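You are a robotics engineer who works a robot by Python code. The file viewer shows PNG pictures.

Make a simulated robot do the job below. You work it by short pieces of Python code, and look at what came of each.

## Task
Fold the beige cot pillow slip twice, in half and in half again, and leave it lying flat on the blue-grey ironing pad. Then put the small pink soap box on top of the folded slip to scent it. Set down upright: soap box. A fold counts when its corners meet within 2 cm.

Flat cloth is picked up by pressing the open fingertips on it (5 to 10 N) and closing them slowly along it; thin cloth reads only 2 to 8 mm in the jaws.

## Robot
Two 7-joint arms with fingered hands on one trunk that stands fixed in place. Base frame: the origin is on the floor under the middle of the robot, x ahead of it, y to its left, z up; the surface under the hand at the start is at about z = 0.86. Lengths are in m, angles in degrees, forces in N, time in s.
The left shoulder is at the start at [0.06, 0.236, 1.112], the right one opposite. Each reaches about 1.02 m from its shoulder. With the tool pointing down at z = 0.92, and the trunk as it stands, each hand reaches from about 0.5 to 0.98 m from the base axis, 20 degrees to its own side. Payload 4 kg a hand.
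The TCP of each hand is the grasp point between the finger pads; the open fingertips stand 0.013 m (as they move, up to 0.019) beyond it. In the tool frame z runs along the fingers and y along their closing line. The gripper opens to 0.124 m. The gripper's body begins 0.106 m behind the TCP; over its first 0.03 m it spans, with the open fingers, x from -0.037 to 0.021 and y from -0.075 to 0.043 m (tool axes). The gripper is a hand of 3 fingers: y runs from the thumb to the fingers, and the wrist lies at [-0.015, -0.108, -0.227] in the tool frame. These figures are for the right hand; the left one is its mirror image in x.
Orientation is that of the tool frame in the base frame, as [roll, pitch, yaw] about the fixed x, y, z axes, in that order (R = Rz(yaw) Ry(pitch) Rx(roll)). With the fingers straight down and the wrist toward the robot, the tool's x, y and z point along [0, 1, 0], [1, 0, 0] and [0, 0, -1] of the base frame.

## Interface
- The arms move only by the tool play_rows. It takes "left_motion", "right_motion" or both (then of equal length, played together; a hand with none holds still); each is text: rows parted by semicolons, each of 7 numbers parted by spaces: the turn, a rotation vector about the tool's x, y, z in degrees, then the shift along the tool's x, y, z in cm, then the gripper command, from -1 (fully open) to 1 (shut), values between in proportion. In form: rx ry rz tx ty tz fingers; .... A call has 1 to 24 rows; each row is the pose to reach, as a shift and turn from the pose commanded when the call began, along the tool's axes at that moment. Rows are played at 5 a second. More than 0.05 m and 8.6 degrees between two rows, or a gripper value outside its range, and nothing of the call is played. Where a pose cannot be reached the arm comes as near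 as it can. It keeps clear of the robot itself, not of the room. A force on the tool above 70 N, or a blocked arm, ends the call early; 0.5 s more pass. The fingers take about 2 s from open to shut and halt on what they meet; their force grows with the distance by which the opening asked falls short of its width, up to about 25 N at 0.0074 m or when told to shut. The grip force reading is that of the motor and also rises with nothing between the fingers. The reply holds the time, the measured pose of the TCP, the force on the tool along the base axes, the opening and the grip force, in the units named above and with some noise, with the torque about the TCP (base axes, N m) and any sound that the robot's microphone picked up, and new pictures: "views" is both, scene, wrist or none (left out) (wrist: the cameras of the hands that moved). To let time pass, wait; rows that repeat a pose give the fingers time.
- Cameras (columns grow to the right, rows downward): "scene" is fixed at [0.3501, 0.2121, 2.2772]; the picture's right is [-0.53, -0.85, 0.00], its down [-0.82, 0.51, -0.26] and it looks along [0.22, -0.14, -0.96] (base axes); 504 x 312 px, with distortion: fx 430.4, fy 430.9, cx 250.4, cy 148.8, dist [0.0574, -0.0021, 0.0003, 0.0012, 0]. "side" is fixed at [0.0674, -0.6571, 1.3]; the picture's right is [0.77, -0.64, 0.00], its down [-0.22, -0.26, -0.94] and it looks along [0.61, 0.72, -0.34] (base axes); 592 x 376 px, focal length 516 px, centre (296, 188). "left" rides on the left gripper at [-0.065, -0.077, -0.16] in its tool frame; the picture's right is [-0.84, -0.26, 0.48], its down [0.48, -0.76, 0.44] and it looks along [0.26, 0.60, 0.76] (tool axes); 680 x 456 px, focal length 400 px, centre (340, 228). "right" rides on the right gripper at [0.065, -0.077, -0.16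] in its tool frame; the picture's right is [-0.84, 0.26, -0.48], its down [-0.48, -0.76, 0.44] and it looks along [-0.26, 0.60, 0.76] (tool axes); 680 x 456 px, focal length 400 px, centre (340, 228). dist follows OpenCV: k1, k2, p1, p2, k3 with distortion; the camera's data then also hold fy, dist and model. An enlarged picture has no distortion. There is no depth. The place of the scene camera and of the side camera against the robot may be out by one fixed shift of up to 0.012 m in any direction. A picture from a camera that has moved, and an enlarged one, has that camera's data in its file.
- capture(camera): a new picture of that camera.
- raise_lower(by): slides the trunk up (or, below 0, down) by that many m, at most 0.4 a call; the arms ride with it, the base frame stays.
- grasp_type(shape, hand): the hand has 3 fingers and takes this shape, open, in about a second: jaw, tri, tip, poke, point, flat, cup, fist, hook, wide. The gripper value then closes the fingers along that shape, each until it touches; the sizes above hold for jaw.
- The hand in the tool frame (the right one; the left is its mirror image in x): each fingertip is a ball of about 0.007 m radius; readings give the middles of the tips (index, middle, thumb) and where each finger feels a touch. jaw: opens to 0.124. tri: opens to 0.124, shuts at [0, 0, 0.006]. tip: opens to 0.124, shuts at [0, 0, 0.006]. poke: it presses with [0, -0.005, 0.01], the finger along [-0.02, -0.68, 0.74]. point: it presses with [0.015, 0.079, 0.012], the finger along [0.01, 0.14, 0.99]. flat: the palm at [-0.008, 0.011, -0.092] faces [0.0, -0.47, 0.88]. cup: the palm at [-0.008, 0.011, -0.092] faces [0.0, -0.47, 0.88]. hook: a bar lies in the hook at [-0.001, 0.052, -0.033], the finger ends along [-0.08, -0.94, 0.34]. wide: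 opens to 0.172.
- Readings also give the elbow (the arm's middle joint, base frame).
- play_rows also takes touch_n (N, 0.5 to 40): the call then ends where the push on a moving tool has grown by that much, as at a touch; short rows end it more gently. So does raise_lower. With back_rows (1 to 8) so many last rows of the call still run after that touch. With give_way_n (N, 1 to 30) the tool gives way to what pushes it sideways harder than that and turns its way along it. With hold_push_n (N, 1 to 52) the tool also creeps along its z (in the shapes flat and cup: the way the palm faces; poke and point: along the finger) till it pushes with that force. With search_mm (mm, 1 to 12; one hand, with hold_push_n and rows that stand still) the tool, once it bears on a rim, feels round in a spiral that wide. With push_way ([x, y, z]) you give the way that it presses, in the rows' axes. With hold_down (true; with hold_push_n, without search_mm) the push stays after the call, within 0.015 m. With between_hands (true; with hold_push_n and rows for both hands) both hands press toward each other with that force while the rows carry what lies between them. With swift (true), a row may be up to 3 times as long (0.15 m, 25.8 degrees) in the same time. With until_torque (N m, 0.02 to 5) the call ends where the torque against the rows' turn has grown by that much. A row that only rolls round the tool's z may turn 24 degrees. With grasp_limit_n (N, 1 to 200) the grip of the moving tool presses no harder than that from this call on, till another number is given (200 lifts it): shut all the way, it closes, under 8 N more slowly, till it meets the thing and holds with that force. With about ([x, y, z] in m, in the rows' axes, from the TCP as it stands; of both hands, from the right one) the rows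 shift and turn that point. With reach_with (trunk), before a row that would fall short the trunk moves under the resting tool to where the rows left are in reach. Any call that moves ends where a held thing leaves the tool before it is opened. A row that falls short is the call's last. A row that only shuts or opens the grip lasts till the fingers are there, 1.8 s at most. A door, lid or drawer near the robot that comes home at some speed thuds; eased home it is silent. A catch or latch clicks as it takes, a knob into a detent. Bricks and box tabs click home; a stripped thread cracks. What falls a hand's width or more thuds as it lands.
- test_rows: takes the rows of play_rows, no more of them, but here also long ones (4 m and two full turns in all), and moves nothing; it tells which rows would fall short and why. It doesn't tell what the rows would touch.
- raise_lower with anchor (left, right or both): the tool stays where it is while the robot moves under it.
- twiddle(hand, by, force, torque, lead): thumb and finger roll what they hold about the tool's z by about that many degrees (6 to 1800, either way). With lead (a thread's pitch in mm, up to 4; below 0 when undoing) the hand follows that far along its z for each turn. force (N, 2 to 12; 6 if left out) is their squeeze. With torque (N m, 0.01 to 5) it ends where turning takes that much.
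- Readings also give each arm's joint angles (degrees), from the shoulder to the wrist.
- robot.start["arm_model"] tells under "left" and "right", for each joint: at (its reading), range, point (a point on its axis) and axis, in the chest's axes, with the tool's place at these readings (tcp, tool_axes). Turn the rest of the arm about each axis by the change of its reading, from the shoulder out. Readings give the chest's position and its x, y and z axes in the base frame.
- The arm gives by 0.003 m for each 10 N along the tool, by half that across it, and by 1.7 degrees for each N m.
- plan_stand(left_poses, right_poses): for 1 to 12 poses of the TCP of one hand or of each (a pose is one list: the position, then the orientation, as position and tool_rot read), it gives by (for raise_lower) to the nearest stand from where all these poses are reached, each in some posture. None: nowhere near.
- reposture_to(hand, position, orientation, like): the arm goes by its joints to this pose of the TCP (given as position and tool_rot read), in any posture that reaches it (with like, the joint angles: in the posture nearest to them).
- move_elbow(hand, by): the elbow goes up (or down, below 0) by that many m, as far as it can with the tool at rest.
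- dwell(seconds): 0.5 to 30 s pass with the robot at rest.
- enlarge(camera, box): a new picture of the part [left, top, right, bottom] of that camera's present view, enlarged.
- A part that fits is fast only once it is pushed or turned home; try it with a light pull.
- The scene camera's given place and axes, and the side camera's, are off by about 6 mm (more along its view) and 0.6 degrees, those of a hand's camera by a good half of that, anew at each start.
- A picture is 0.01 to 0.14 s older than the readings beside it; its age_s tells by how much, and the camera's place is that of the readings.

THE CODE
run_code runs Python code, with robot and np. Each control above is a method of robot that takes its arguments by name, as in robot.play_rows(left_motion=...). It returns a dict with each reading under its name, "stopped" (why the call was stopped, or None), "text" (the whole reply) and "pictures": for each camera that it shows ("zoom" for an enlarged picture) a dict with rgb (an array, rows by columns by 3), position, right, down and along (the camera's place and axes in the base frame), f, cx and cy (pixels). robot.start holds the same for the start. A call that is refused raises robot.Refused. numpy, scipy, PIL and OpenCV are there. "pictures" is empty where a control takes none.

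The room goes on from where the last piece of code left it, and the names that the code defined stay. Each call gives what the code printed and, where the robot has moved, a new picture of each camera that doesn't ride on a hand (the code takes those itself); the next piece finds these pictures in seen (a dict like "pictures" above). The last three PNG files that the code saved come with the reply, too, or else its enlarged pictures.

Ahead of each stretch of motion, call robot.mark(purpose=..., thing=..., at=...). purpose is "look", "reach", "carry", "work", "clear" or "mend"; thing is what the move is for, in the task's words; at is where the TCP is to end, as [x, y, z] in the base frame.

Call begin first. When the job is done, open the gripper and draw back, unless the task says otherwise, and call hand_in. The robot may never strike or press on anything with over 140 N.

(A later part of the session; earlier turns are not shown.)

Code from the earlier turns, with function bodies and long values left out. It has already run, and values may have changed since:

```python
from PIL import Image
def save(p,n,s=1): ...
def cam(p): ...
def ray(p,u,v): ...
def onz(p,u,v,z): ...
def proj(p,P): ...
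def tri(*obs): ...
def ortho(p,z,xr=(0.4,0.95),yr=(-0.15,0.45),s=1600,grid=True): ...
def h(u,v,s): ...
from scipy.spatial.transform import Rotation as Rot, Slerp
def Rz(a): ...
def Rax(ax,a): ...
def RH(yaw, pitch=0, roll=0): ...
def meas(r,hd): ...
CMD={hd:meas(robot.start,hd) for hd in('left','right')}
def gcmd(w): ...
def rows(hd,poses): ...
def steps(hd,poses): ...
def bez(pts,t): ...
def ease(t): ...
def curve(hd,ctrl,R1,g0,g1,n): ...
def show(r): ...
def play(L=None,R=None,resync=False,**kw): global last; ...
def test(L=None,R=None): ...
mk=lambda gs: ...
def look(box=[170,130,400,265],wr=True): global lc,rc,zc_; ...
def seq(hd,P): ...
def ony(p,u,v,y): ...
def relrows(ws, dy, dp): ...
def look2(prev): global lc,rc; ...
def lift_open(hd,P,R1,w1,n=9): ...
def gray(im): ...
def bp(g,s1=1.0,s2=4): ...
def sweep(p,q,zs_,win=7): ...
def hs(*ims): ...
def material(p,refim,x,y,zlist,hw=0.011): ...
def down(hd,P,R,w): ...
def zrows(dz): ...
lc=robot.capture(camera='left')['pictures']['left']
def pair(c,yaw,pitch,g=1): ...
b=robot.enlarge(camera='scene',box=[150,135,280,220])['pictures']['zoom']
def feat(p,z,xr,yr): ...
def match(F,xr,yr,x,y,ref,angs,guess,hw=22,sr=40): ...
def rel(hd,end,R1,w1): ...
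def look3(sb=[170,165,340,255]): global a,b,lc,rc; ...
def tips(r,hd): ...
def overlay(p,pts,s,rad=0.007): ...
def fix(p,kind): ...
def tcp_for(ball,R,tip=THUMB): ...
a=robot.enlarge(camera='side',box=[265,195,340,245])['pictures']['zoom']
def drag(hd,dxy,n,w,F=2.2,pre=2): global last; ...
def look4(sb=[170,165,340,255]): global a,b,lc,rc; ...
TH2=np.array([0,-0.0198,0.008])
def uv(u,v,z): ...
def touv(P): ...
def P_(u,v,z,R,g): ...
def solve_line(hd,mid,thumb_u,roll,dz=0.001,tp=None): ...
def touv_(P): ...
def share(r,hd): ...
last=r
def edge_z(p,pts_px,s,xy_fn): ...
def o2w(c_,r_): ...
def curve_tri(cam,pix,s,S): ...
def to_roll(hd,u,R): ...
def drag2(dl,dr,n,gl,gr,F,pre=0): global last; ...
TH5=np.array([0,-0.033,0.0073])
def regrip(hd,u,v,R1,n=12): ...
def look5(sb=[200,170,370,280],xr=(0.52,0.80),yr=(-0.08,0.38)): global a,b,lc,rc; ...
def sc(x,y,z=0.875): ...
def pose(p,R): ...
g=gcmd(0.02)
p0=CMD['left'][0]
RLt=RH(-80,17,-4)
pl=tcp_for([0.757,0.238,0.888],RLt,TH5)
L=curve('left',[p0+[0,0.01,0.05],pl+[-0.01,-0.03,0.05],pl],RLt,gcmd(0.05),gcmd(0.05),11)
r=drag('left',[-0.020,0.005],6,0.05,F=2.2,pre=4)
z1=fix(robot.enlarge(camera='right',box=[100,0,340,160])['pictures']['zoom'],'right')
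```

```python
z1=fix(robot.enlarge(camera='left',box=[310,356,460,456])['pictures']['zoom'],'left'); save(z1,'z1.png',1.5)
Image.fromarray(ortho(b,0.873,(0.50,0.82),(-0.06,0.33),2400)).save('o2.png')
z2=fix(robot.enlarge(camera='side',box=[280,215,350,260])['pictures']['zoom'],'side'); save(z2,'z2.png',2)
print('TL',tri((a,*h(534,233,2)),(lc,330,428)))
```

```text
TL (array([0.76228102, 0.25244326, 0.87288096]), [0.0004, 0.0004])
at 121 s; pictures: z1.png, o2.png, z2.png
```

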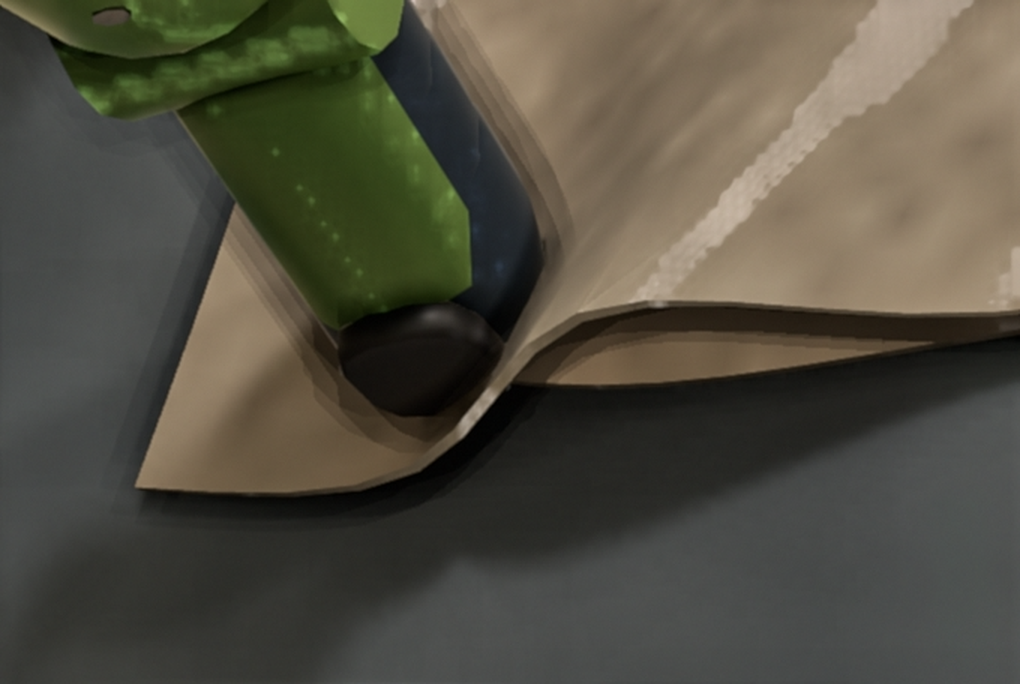

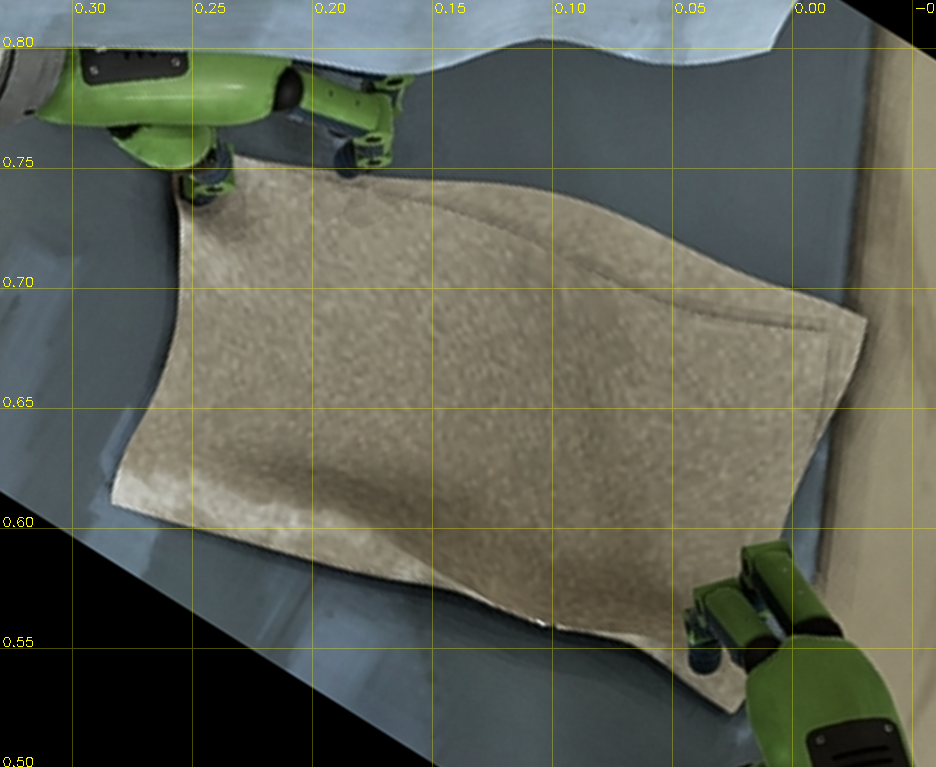

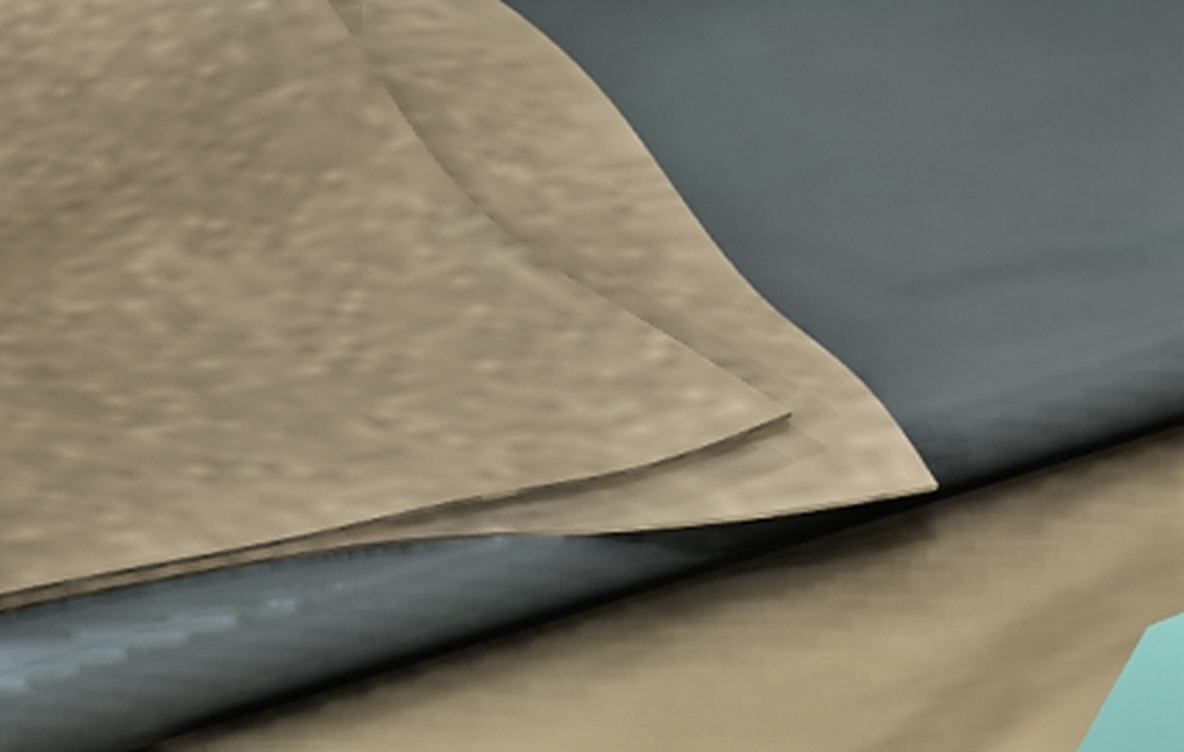

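```python
CMD['left']=meas(last,'left'); p0=CMD['left'][0]
RL2=RH(-100,15,-8)
pl=tcp_for([0.669,0.029,0.887],RL2,TH5)
L=curve('left',[p0+[0,0,0.055],pl+[0.01,0.03,0.05],pl],RL2,gcmd(0.05),gcmd(0.05),11)
robot.mark(purpose='work',thing='beige cot pillow slip',at=[float(x) for x in pl+[0.002,-0.024,-0.006]])
r=play(L,resync=True); print(tips(r,'left').round(4))
r=drag('left',[0.002,-0.024],6,0.05,F=2.2,pre=4)
look5([280,205,370,262])
Image.fromarray(ortho(b,0.873,(0.50,0.82),(-0.10,0.33),2400)).save('o1.png')
```

```text
t 124.6 stopped None
left position=[0.6678, -0.0033, 0.9024] tool_rot=[165.0, 7.6, -9.5] contact_force=[-0.3, 0.0, -0.3] torque=[0.04, -0.03, 0.01] width=0.0509 grasp_force=0.0 elbow=[0.4183, 0.2226, 1.2827] joint angles=[-11.7, 61.1, -10.0, 69.3, -135.7, -68.7, 68.9] fingertips=[[-0.0077, 0.0321, 0.0056], [0.0086, 0.032, 0.0041], [-0.0002, -0.0331, 0.0077]]
right position=[0.5061, 0.0296, 0.9456] tool_rot=[169.9, -5.2, 100.3] contact_force=[0.2, 0.3, -0.5] torque=[0.02, -0.01, 0.01] width=0.0499 grasp_force=0.0 elbow=[0.2938, -0.2644, 1.4292] joint angles=[-16.0, 33.6, 20.3, 134.4, -126.0, 43.8, 134.3] fingertips=[[0.0082, 0.0315, 0.0042], [-0.0094, 0.0317, 0.0049], [0.0001, -0.0333, 0.0071]]
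{"left joints allow a turn about the tool's z of": [60.0, -110.0]}
[[ 0.6553 -0.0341  0.9063]
 [ 0.6715 -0.0363  0.9055]
 [ 0.6705  0.0267  0.8866]]
t 127.1 stopped None
left position=[0.6694, -0.0263, 0.895] tool_rot=[165.2, 7.7, -9.4] contact_force=[-0.4, 1.1, 3.4] torque=[0.12, 0.02, 0.0] width=0.0497 grasp_force=0.1 elbow=[0.4248, 0.2111, 1.2746] joint angles=[-13.3, 63.1, -10.0, 67.4, -135.0, -67.8, 70.1] fingertips=[[-0.0077, 0.0321, 0.0056], [0.0086, 0.032, 0.0041], [0.0003, -0.032, 0.0067]]
right position=[0.506, 0.0296, 0.9455] tool_rot=[169.9, -5.2, 100.3] contact_force=[-0.1, 0.3, 1.1] torque=[-0.03, 0.0, 0.0] width=0.0499 grasp_force=0.0 elbow=[0.2938, -0.2644, 1.4292] joint angles=[-16.0, 33.6, 20.3, 134.4, -126.0, 43.8, 134.3] fingertips=[[0.0082, 0.0315, 0.0042], [-0.0094, 0.0317, 0.0049], [0.0001, -0.0333, 0.0071]]
{"left joints allow a turn about the tool's z of": [50.0, -110.0]}
[[ 0.6569 -0.0571  0.8988]
 [ 0.6731 -0.0593  0.898 ]
 [ 0.6725  0.0028  0.8804]]
at 127 s; pictures: scene, side, a.png, w.png, o1.png
```

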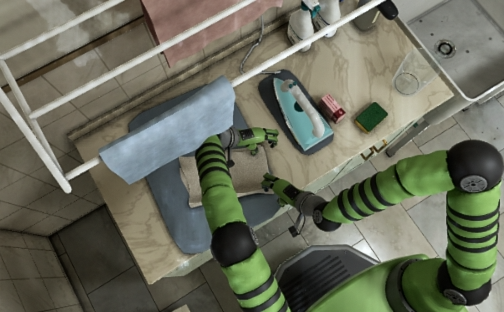

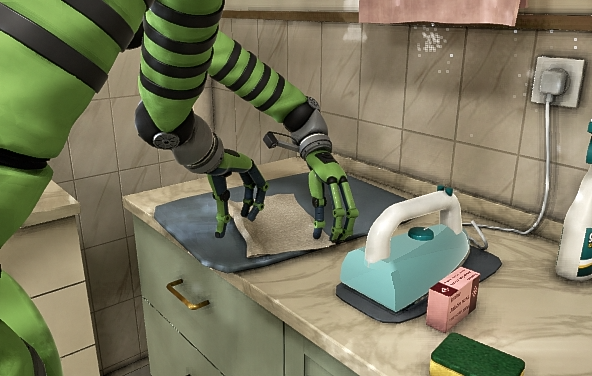

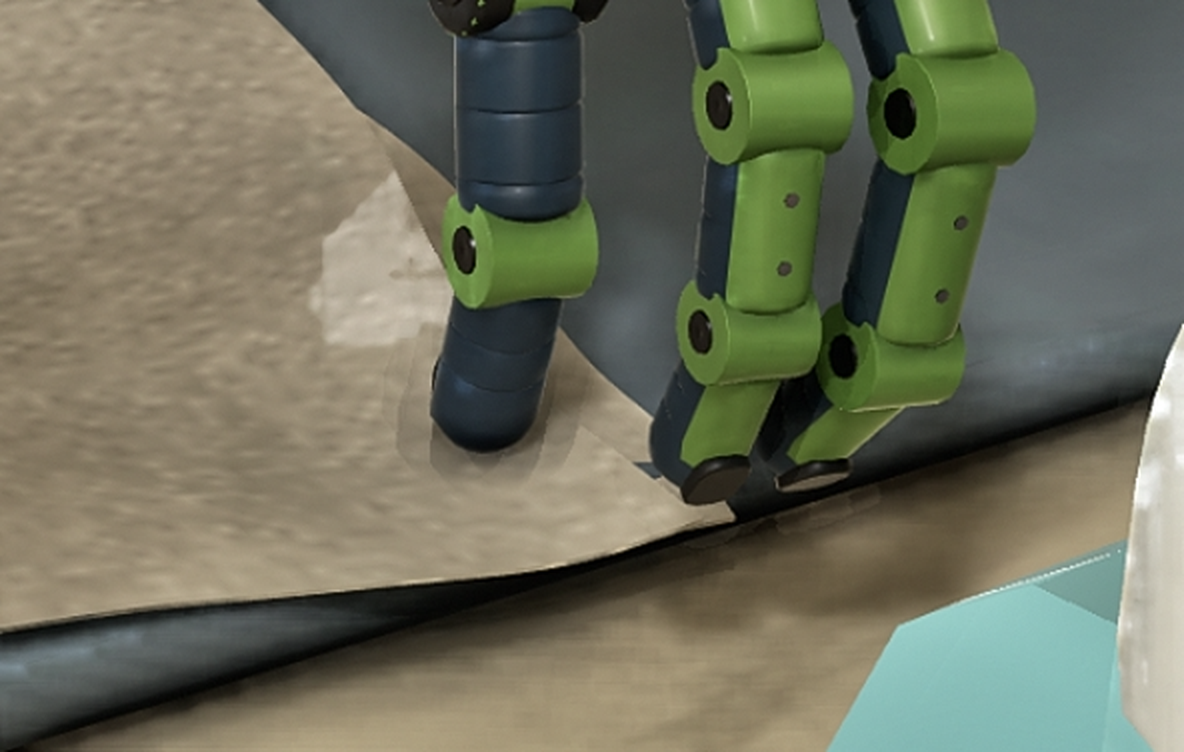

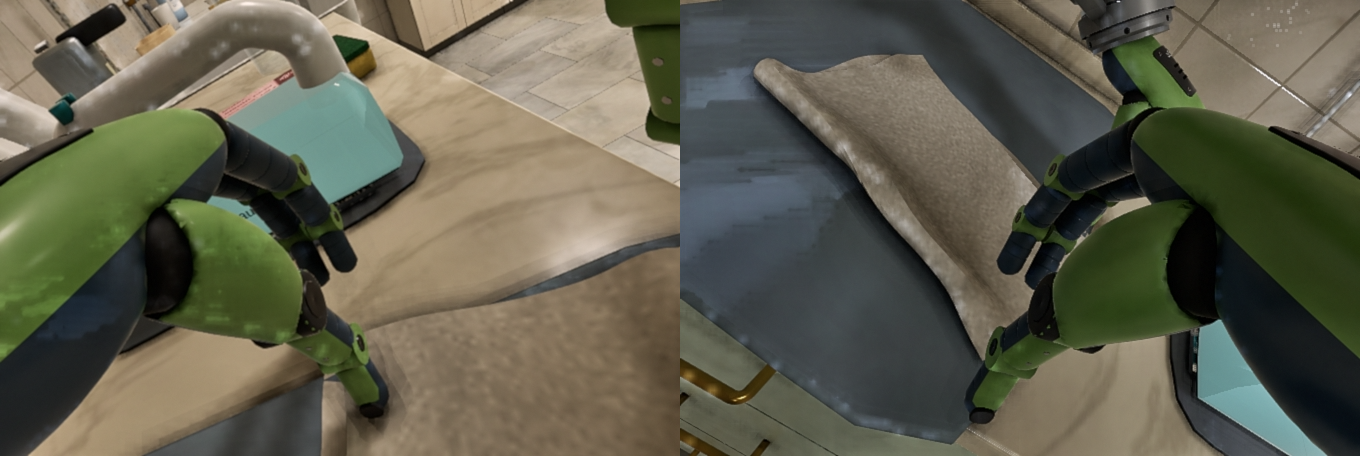

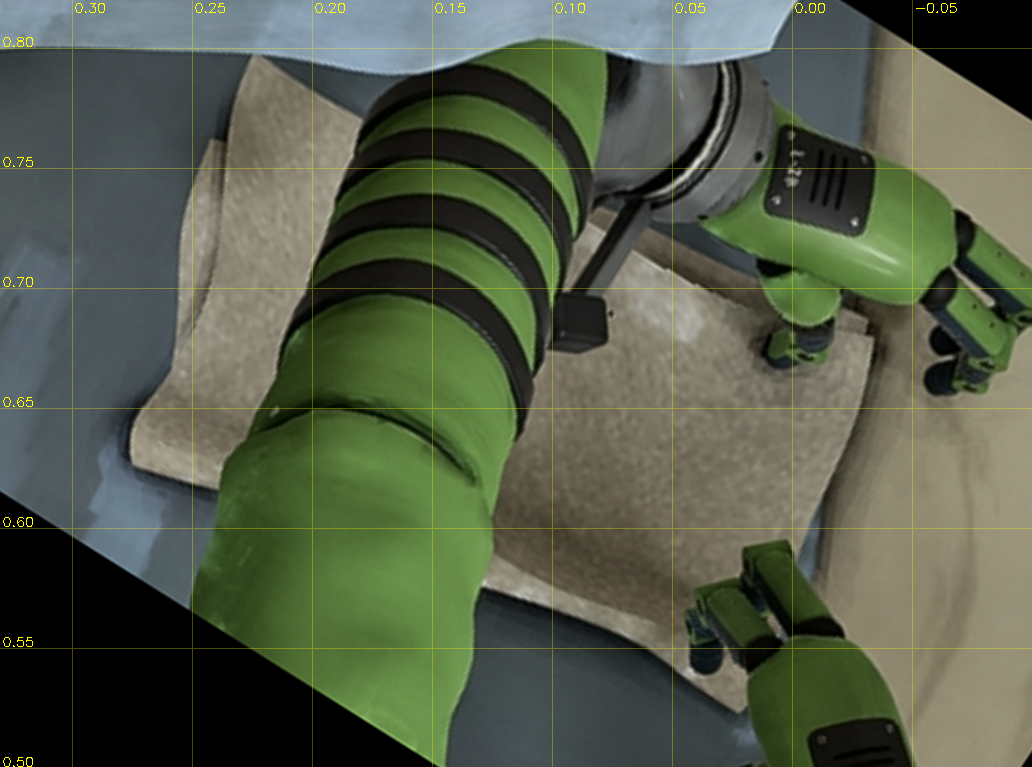

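```python
print(TH2)
CMD['left']=meas(last,'left')
for Lp,LR in [([0.675,0.005,0.93],RH(-100,0,-8)),([0.67,0.02,0.96],RH(-100,-10,-8))]:
  for yaw,pit,rol,tb in [(30,25,0,[0.68,0.235,0.885]),(45,25,10,[0.68,0.235,0.885]),(15,25,20,[0.68,0.235,0.885]),(30,20,10,[0.67,0.21,0.885])]:
    R_=RH(yaw,pit,rol); pr=tcp_for(tb,R_,TH2)
    print('--',Lp,yaw,pit,rol)
    t=robot.test_rows(left_motion=rows('left',[(np.array(Lp),LR,1.0)]*3),right_motion=rows('right',[(np.array([0.52,0.08,0.94]),RH(yaw,pit,rol/2),gcmd(0.024)),((pr+[0.52,0.08,0.98])/2,R_,gcmd(0.024)),(pr,R_,gcmd(0.024))]))['text']
    print(t.split('\n')[0])
```

```text
[ 0.     -0.0198  0.008 ]
-- [0.675, 0.005, 0.93] 30 25 0
every row is in reach
-- [0.675, 0.005, 0.93] 45 25 10
every row is in reach
-- [0.675, 0.005, 0.93] 15 25 20
every row is in reach
-- [0.675, 0.005, 0.93] 30 20 10
every row is in reach
-- [0.67, 0.02, 0.96] 30 25 0
every row is in reach
-- [0.67, 0.02, 0.96] 45 25 10
every row is in reach
-- [0.67, 0.02, 0.96] 15 25 20
every row is in reach
-- [0.67, 0.02, 0.96] 30 20 10
every row is in reach
at 127 s; pictures: scene, side
```

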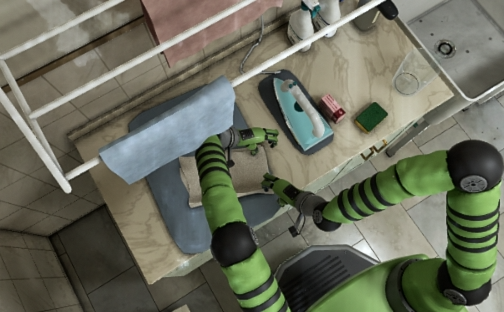

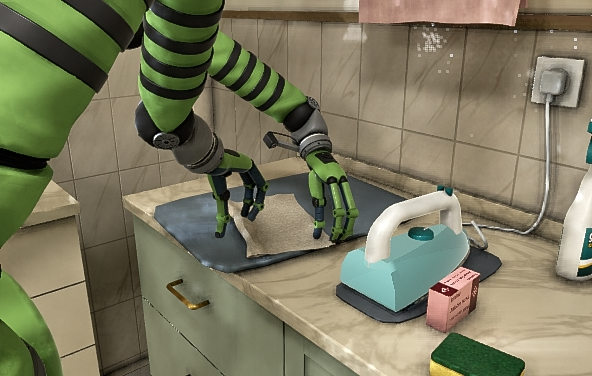

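```python
from scipy.optimize import fsolve
def tipm(w): return np.array([0,w/2+0.007,0.0048]),np.array([0,-(w/2+0.008),0.0075])
def hand_from(T,d,dz,yaw,roll):
    # thumb ball at T; finger balls d further along the hand's heading and dz higher
    def f(x):
        R=RH(yaw,x[0],roll); F_,T_=tipm(x[1]); q=R@(F_-T_); hdg=Rz(yaw)@[1,0,0]
        return [q@hdg-d,q[2]-dz]
    pit,w=fsolve(f,[0,0.03]); R=RH(yaw,pit,roll)
    return np.asarray(T,float)-R@tipm(w)[1],R,w,pit
CMD['left']=meas(last,'left')
L=[]
n=7
for i in range(1,n+1):
    e=ease(i/n)
    T=np.array([0.6725,0.003,0.8805+0.0035*min(1,i/2)])
    ang=np.radians(16.5+(-16.8-16.5)*e); sp=0.065+(0.054-0.065)*e
    p,R_,w,pit=hand_from(T,sp*np.cos(ang),sp*np.sin(ang),-100,-8+3*e); L.append((p,R_,gcmd(w)))
    print(round(pit,1),round(w,4),(p+R_@tipm(w)[0]).round(4))
test(L)
```

```text
10.9 0.0489 [ 0.6636 -0.0586  0.8968]
6.0 0.0473 [ 0.6629 -0.0579  0.8932]
0.3 0.0454 [ 0.6624 -0.0565  0.887 ]
-5.8 0.0435 [ 0.662  -0.0545  0.8808]
-11.5 0.0416 [ 0.6619 -0.052   0.8754]
-16.4 0.04 [ 0.662  -0.0495  0.8711]
-19.7 0.0389 [ 0.6622 -0.0477  0.8684]
L steps [3.000e-03 6.069e+00]
every row is in reach
left fingertips at the last pose, as now bent (base frame): [[0.653, -0.052, 0.867], [0.669, -0.055, 0.865], [0.673, 0.007, 0.885]]
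at 127 s; pictures: scene, side
```

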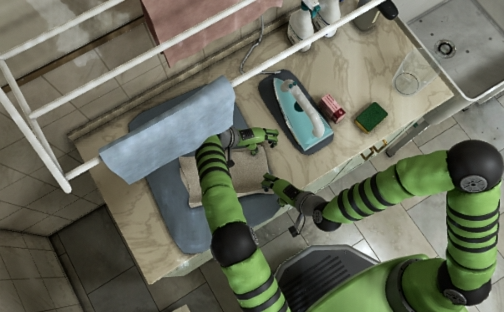

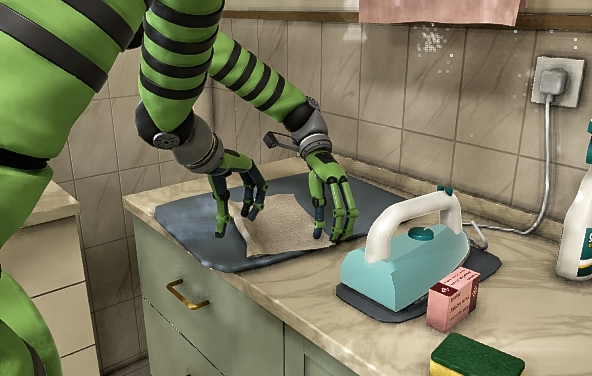

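```python
L=[(p+[0,0,0.0015],R_,g) for p,R_,g in L]
robot.mark(purpose='reach',thing='beige cot pillow slip',at=[float(x) for x in L[-1][0]])
r=play(L); print(tips(r,'left').round(4))
look5([290,212,360,257])
z1=fix(robot.enlarge(camera='left',box=[270,220,540,400])['pictures']['zoom'],'left'); save(z1,'o1.png',1.5)
```

```text
t 129.3 stopped None
left position=[0.6682, -0.0273, 0.8843] tool_rot=[-160.7, 5.2, -10.5] contact_force=[0.5, 1.5, 0.1] torque=[-0.03, 0.04, 0.01] width=0.0404 grasp_force=0.0 elbow=[0.3748, 0.0717, 1.2905] joint angles=[-37.9, 69.3, -36.1, 65.2, -143.1, -65.4, 82.0] fingertips=[[-0.0082, 0.0259, 0.0057], [0.009, 0.0273, 0.0039], [-0.0002, -0.0275, 0.0081]]
right position=[0.5054, 0.0298, 0.9461] tool_rot=[169.9, -5.2, 100.3] contact_force=[0.2, -1.3, -0.2] torque=[-0.01, -0.01, -0.02] width=0.0499 grasp_force=0.0 elbow=[0.2983, -0.2644, 1.4296] joint angles=[-15.9, 33.7, 20.3, 134.4, -126.2, 43.8, 134.5] fingertips=[[0.0082, 0.0315, 0.0042], [-0.0094, 0.0317, 0.0049], [0.0001, -0.0333, 0.0071]]
{"left joints allow a turn about the tool's z of": [40.0, -60.0]}
[[ 0.6548 -0.0478  0.8712]
 [ 0.6714 -0.0528  0.8708]
 [ 0.6734  0.0009  0.8858]]
at 129 s; pictures: scene, side, a.png, w.png, o1.png
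```

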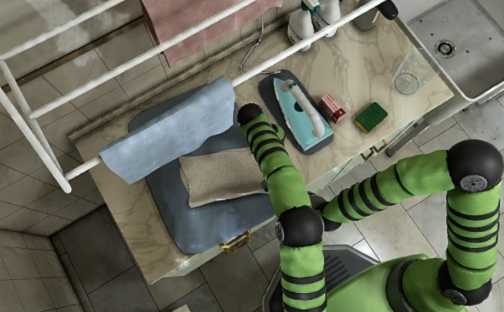

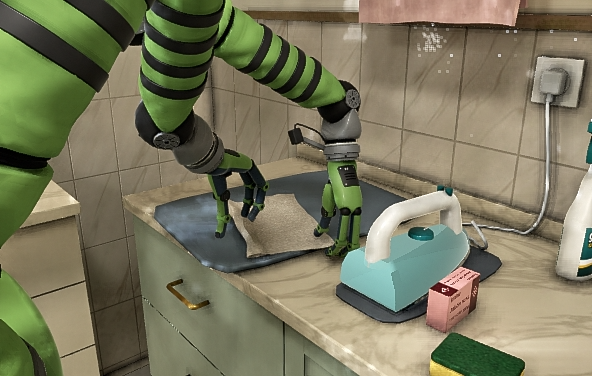

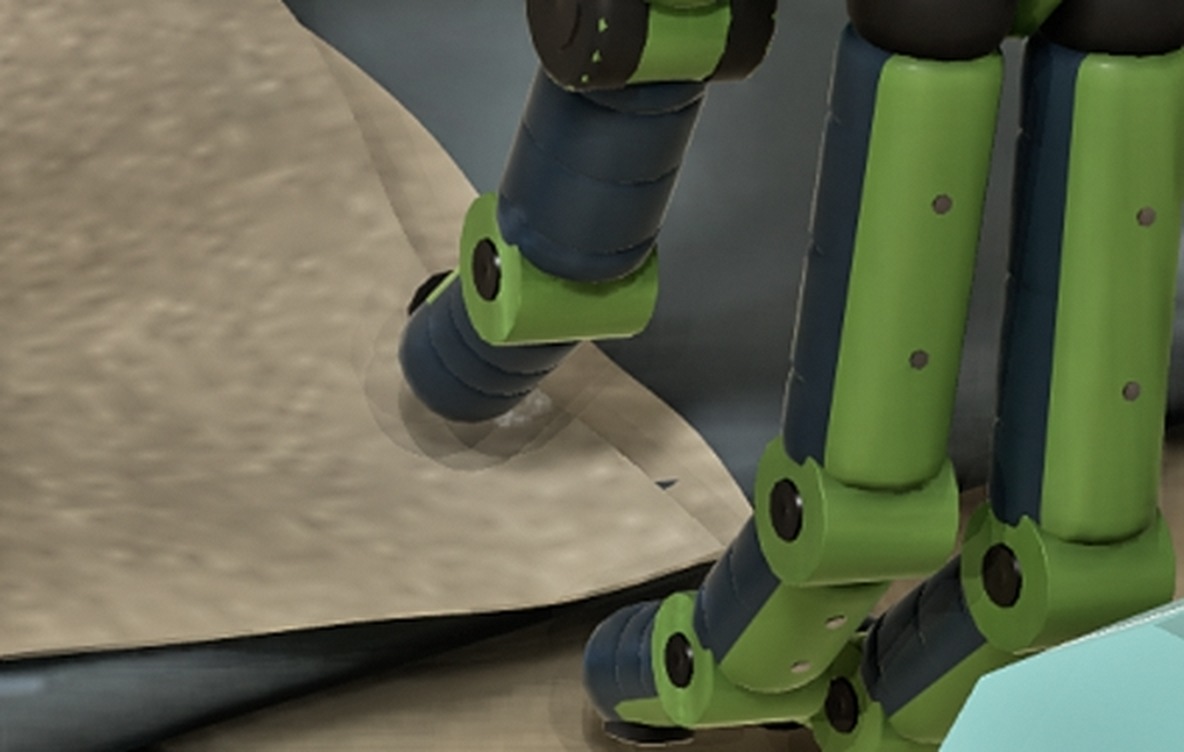

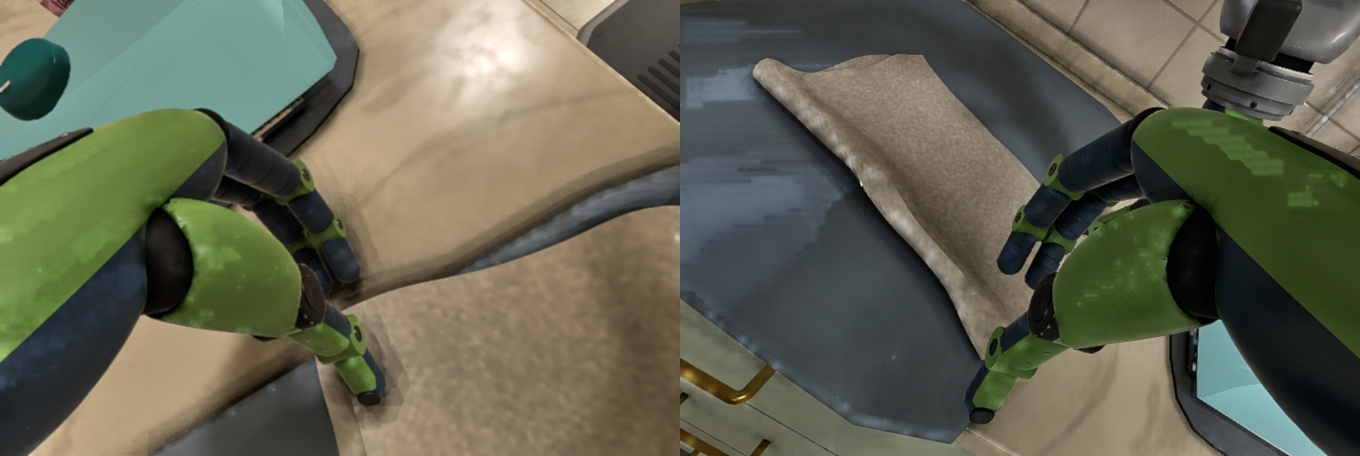

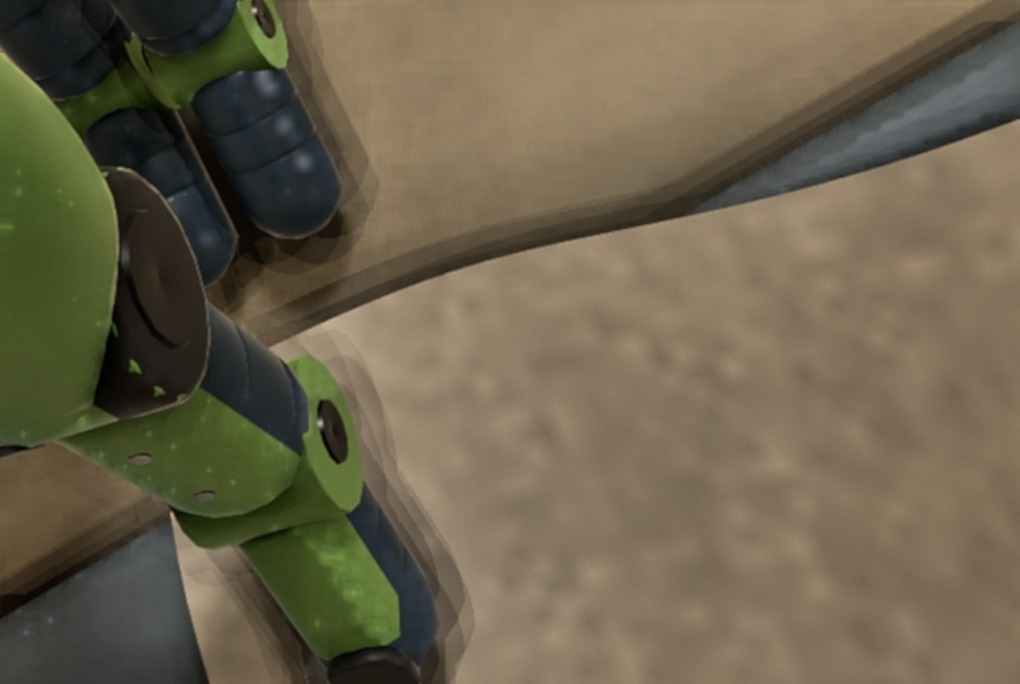

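```python
def hand_F(F_,pit,w,yaw=-100,roll=-5):
    R=RH(yaw,pit,roll); return (np.asarray(F_,float)-R@tipm(w)[0],R,gcmd(w))
path=[(0.668,-0.044,0.8698,-18.5),(0.6725,-0.037,0.869,-17.5),(0.673,-0.032,0.869,-17),(0.673,-0.029,0.8705,-15.5),(0.673,-0.027,0.874,-12),(0.673,-0.0245,0.879,-6.5),(0.673,-0.0215,0.8845,-1),(0.673,-0.018,0.889,3),(0.673,-0.013,0.891,3),(0.673,-0.008,0.890,0)]
L=[hand_F(p[:3],p[3],0.0389) for p in path]
for p,R_,g in L: print((p+R_@tipm(0.04)[1]).round(4))
robot.mark(purpose='reach',thing='beige cot pillow slip',at=[float(x) for x in L[-1][0]])
r=play(L); print(tips(r,'left').round(4))
look5([280,200,360,251])
z1=fix(robot.enlarge(camera='left',box=[270,200,540,380])['pictures']['zoom'],'left'); save(z1,'o1.png',1.5)
```

```text
[0.6784 0.0075 0.8845]
[0.6828 0.0147 0.8827]
[0.6833 0.0199 0.8823]
[0.6833 0.0232 0.8824]
[0.6831 0.0259 0.8826]
[0.6827 0.029  0.8825]
[0.6823 0.0322 0.8828]
[0.6819 0.0355 0.8835]
[0.6819 0.0405 0.8855]
[0.6822 0.0457 0.8873]
t 131.8 stopped None
left position=[0.6762, 0.0181, 0.8941] tool_rot=[179.6, 5.1, -10.5] contact_force=[-0.2, -0.8, -0.1] torque=[0.02, 0.0, 0.01] width=0.0403 grasp_force=0.1 elbow=[0.4042, 0.1596, 1.2996] joint angles=[-24.8, 62.9, -28.6, 69.0, -133.4, -69.0, 67.8] fingertips=[[-0.0082, 0.0259, 0.0057], [0.009, 0.0273, 0.0039], [-0.0002, -0.0275, 0.0081]]
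right position=[0.5053, 0.0301, 0.9461] tool_rot=[169.9, -5.2, 100.3] contact_force=[-0.1, 0.6, 0.5] torque=[0.0, 0.02, -0.01] width=0.0499 grasp_force=0.0 elbow=[0.2983, -0.2644, 1.4296] joint angles=[-15.9, 33.7, 20.3, 134.4, -126.1, 43.8, 134.5] fingertips=[[0.0082, 0.0315, 0.0042], [-0.0094, 0.0317, 0.0049], [0.0001, -0.0333, 0.0071]]
{"left joints allow a turn about the tool's z of": [60.0, -100.0]}
[[ 0.663  -0.0058  0.8893]
 [ 0.6797 -0.0103  0.8896]
 [ 0.6803  0.0453  0.8859]]
at 132 s; pictures: scene, side, a.png, w.png, o1.png
```

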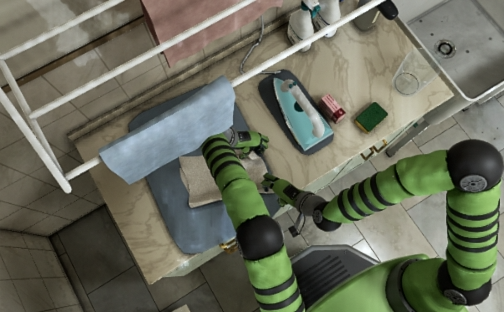

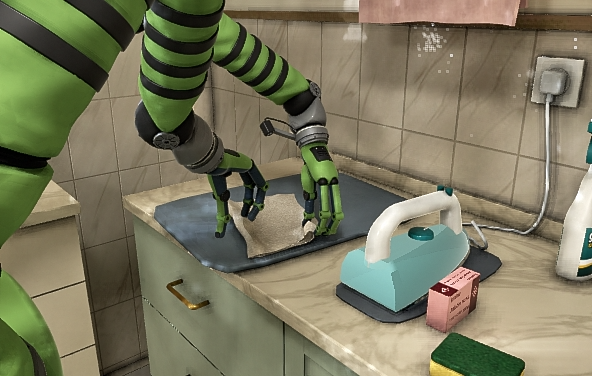

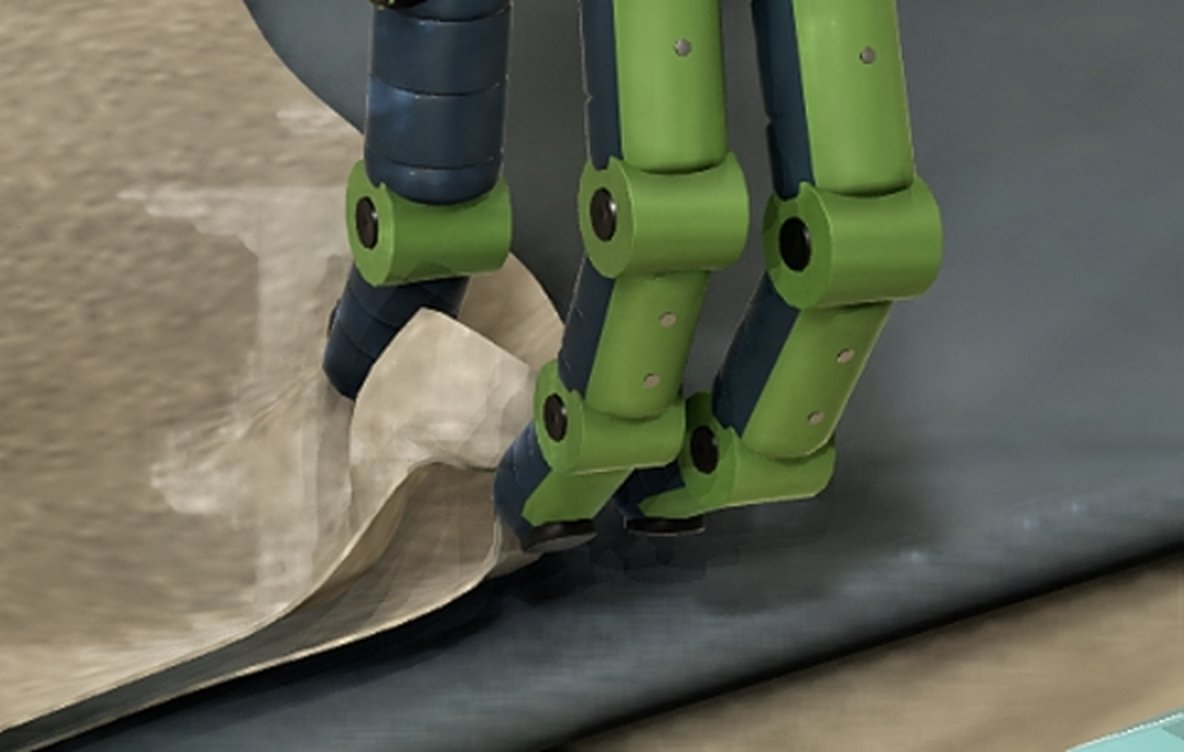

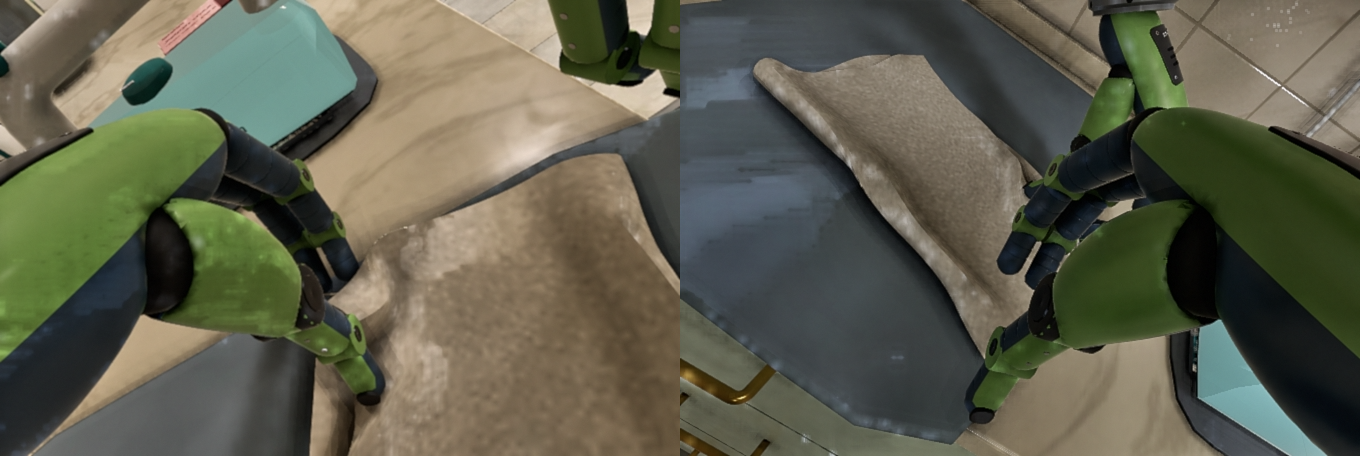

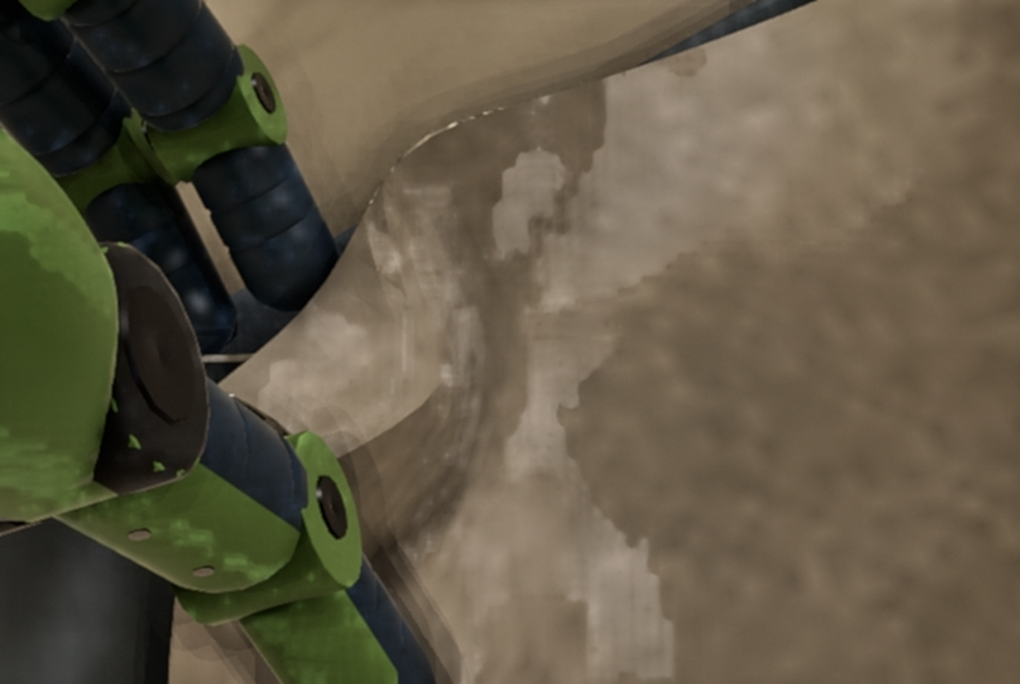

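```python
def hand_T(T_,pit,w,yaw=-100,roll=-5,g=None):
    R=RH(yaw,pit,roll); return (np.asarray(T_,float)-R@tipm(w)[1],R,gcmd(w) if g is None else g)
ws=[0.033,0.025,0.017,0.009,0.003,0.0,0.0,0.0]
L=[hand_T([0.682-0.006*min(1,(i+1)/4),0.0457-0.005*min(1,(i+1)/5),0.8873+0.001*min(1,(i+1)/4)],0,w) for i,w in enumerate(ws)]
robot.mark(purpose='reach',thing='beige cot pillow slip',at=[float(x) for x in L[-1][0]])
r=play(L,grasp_limit_n=10); print(tips(r,'left').round(4))
look5([270,195,350,246])
z1=fix(robot.enlarge(camera='left',box=[270,200,540,380])['pictures']['zoom'],'left'); save(z1,'o1.png',1.5)
print(r['text'][-900:])
```

```text
t 134.1 stopped None
left position=[0.6753, 0.0328, 0.8939] tool_rot=[179.7, 5.2, -10.3] contact_force=[-0.8, 0.0, 0.1] torque=[0.06, -0.01, 0.02] width=0.0 grasp_force=9.8 elbow=[0.4027, 0.1618, 1.3022] joint angles=[-24.1, 62.1, -29.0, 70.0, -133.6, -69.2, 66.6] fingertips=[[-0.0076, 0.0032, 0.0061], [0.0084, 0.0076, 0.0048], [0.0013, -0.0083, 0.0075]]
right position=[0.5054, 0.0302, 0.946] tool_rot=[169.9, -5.2, 100.3] contact_force=[1.0, -0.3, -1.6] torque=[0.01, -0.04, 0.01] width=0.0499 grasp_force=0.1 elbow=[0.2983, -0.2644, 1.4296] joint angles=[-15.9, 33.7, 20.3, 134.4, -126.1, 43.8, 134.5] fingertips=[[0.0082, 0.0315, 0.0042], [-0.0094, 0.0317, 0.0049], [0.0001, -0.0333, 0.0071]]
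{'left_mean force': [-0.03, 0.15, 1.08], 'right_mean force': [-0.15, 0.12, 0.03], "left joints allow a turn about the tool's z of": [60.0, -100.0]}
[[0.6667 0.0311 0.8885]
 [0.6817 0.0239 0.8884]
 [0.6774 0.0408 0.8863]]

left_shape: jaw
left_fingertips: [[-0.0076, 0.0032, 0.0061], [0.0084, 0.0076, 0.0048], [0.0013, -0.0083, 0.0075]]
left_joint angles: [-24.1, 62.1, -29.0, 70.0, -133.6, -69.2, 66.6]
left_elbow: [0.4027, 0.1618, 1.3022]
right_position: [0.5054, 0.0302, 0.946]
right_tool_rot: [169.9, -5.2, 100.3]
right_contact_force: [1.0, -0.3, -1.6]
right_mean force: [-0.15, 0.12, 0.03]
right_torque: [0.01, -0.04, 0.01]
right_width: 0.0499
right_grasp_force: 0.1
right_shape: jaw
right_fingertips: [[0.0082, 0.0315, 0.0042], [-0.0094, 0.0317, 0.0049], [0.0001, -0.0333, 0.0071]]
right_joint angles: [-15.9, 33.7, 20.3, 134.4, -126.1, 43.8, 134.5]
right_elbow: [0.2983, -0.2644, 1.4296]
left joints allow a turn about the tool's z of: [60.0, -100.0]
trunk travel left (down, up): [-0.474, 0.116]
chest position: [0.0029, 0.0013, 1.1107]
chest axes: [[1.0, 0.0, -0.0025], [0.0, 1.0, 0.0001], [0.0025, -0.0001, 1.0]]
at 135 s; pictures: scene, side, a.png, w.png, o1.png
```

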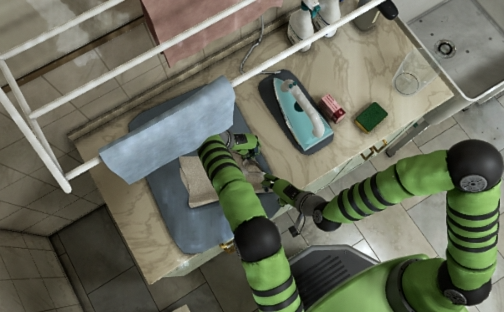

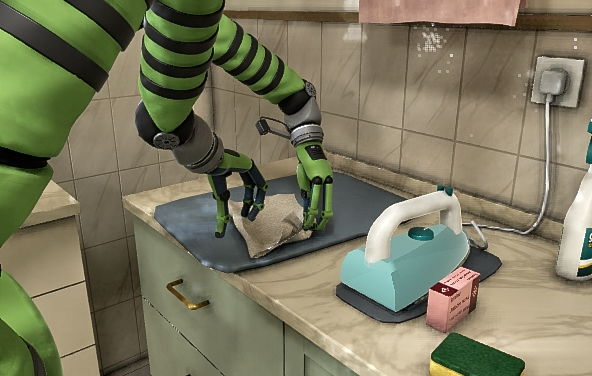

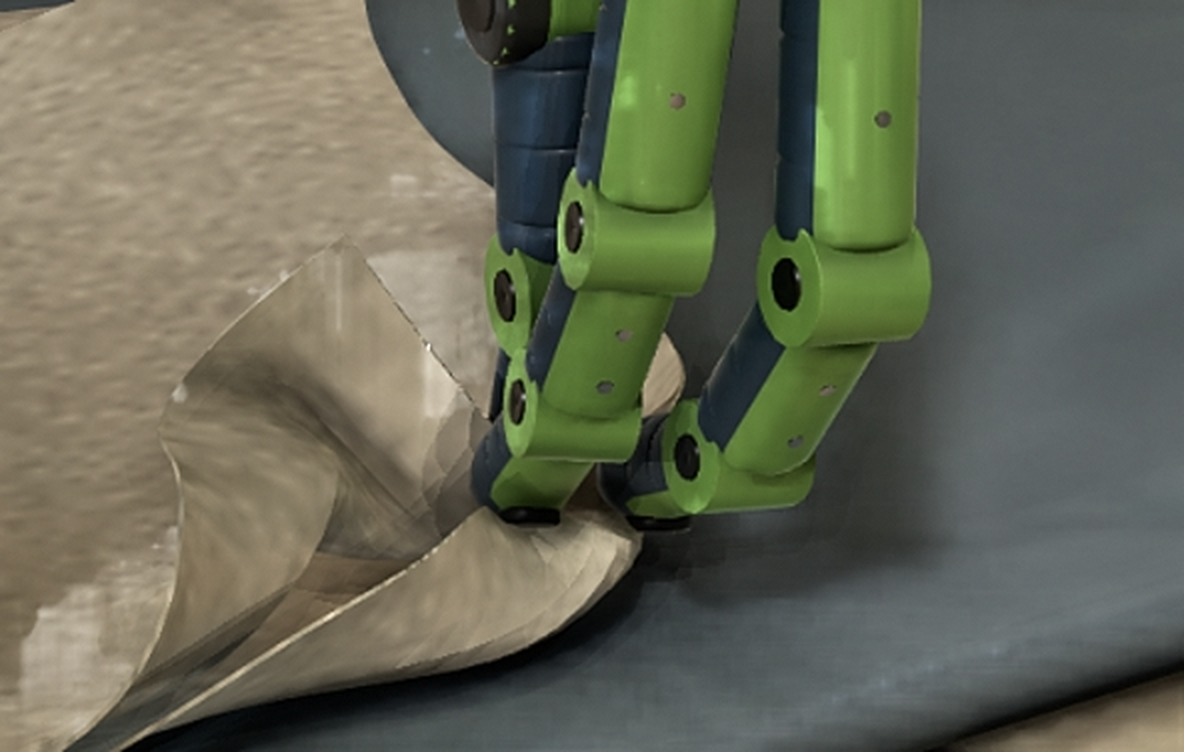

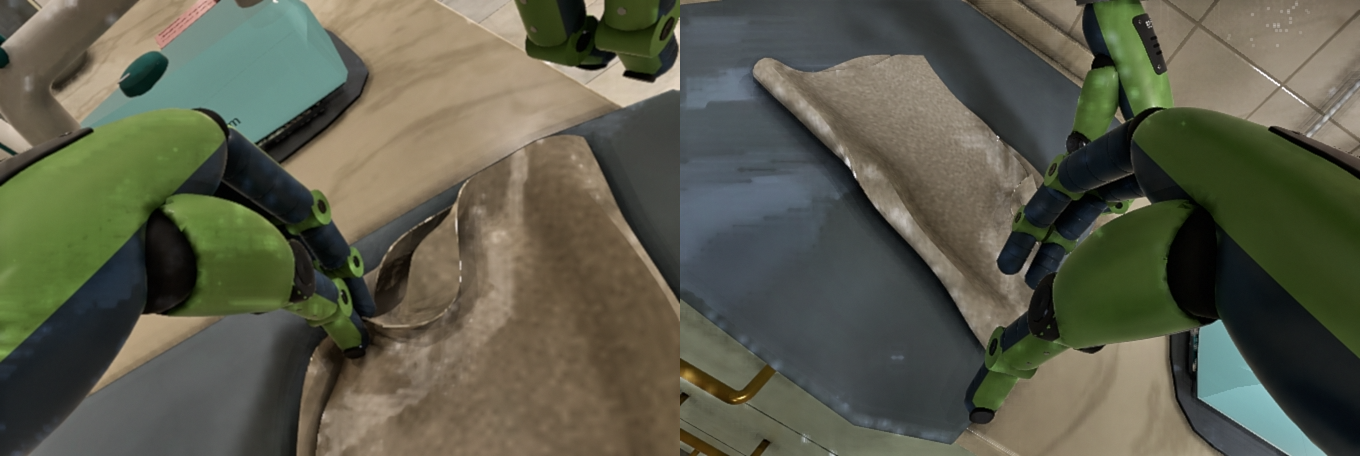

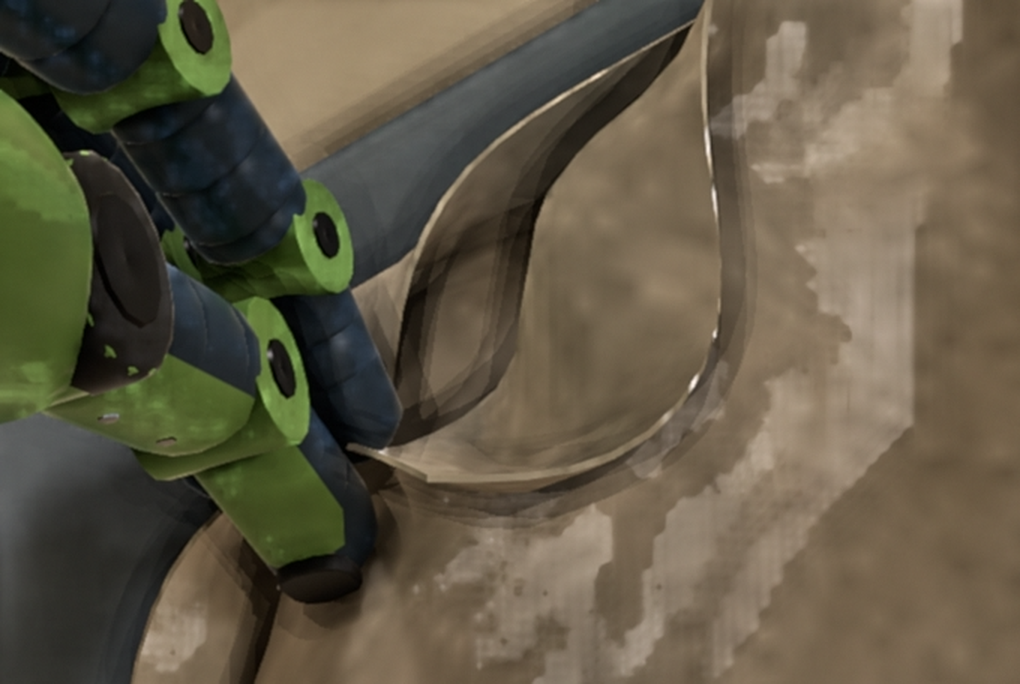

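```python
p0=CMD['left'][0]
pl=p0+[-0.006,0.010,0.050]
L=curve('left',[p0+[0,0,0.03],pl],RH(-100,0,-8),1,1,6)
robot.mark(purpose='work',thing='beige cot pillow slip',at=[float(x) for x in pl])
r=play(L); print(tips(r,'left').round(4))
look5([245,170,365,258])
z1=fix(robot.enlarge(camera='left',box=[270,150,630,390])['pictures']['zoom'],'left'); save(z1,'o1.png',1.5)
```

```text
t 136.8 stopped None
left position=[0.6704, 0.0444, 0.9435] tool_rot=[179.7, 8.0, -10.5] contact_force=[-0.5, 0.5, 0.4] torque=[-0.01, 0.01, 0.01] width=0.0 grasp_force=9.8 elbow=[0.39, 0.1684, 1.3232] joint angles=[-25.1, 59.1, -30.9, 68.2, -135.4, -75.9, 71.2] fingertips=[[-0.009, 0.0036, 0.0053], [0.0084, 0.0076, 0.0048], [0.0003, -0.0068, 0.0066]]
right position=[0.5053, 0.0302, 0.9461] tool_rot=[169.9, -5.2, 100.3] contact_force=[0.2, 0.6, 0.6] torque=[-0.03, -0.03, 0.02] width=0.0499 grasp_force=0.1 elbow=[0.2983, -0.2644, 1.4296] joint angles=[-15.9, 33.7, 20.3, 134.4, -126.1, 43.8, 134.5] fingertips=[[0.0082, 0.0315, 0.0042], [-0.0094, 0.0317, 0.0049], [0.0001, -0.0333, 0.0071]]
{"left joints allow a turn about the tool's z of": [50.0, -110.0]}
[[0.6603 0.0426 0.9395]
 [0.6765 0.0355 0.9376]
 [0.671  0.0512 0.9369]]
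at 137 s; pictures: scene, side, a.png, w.png, o1.png
```

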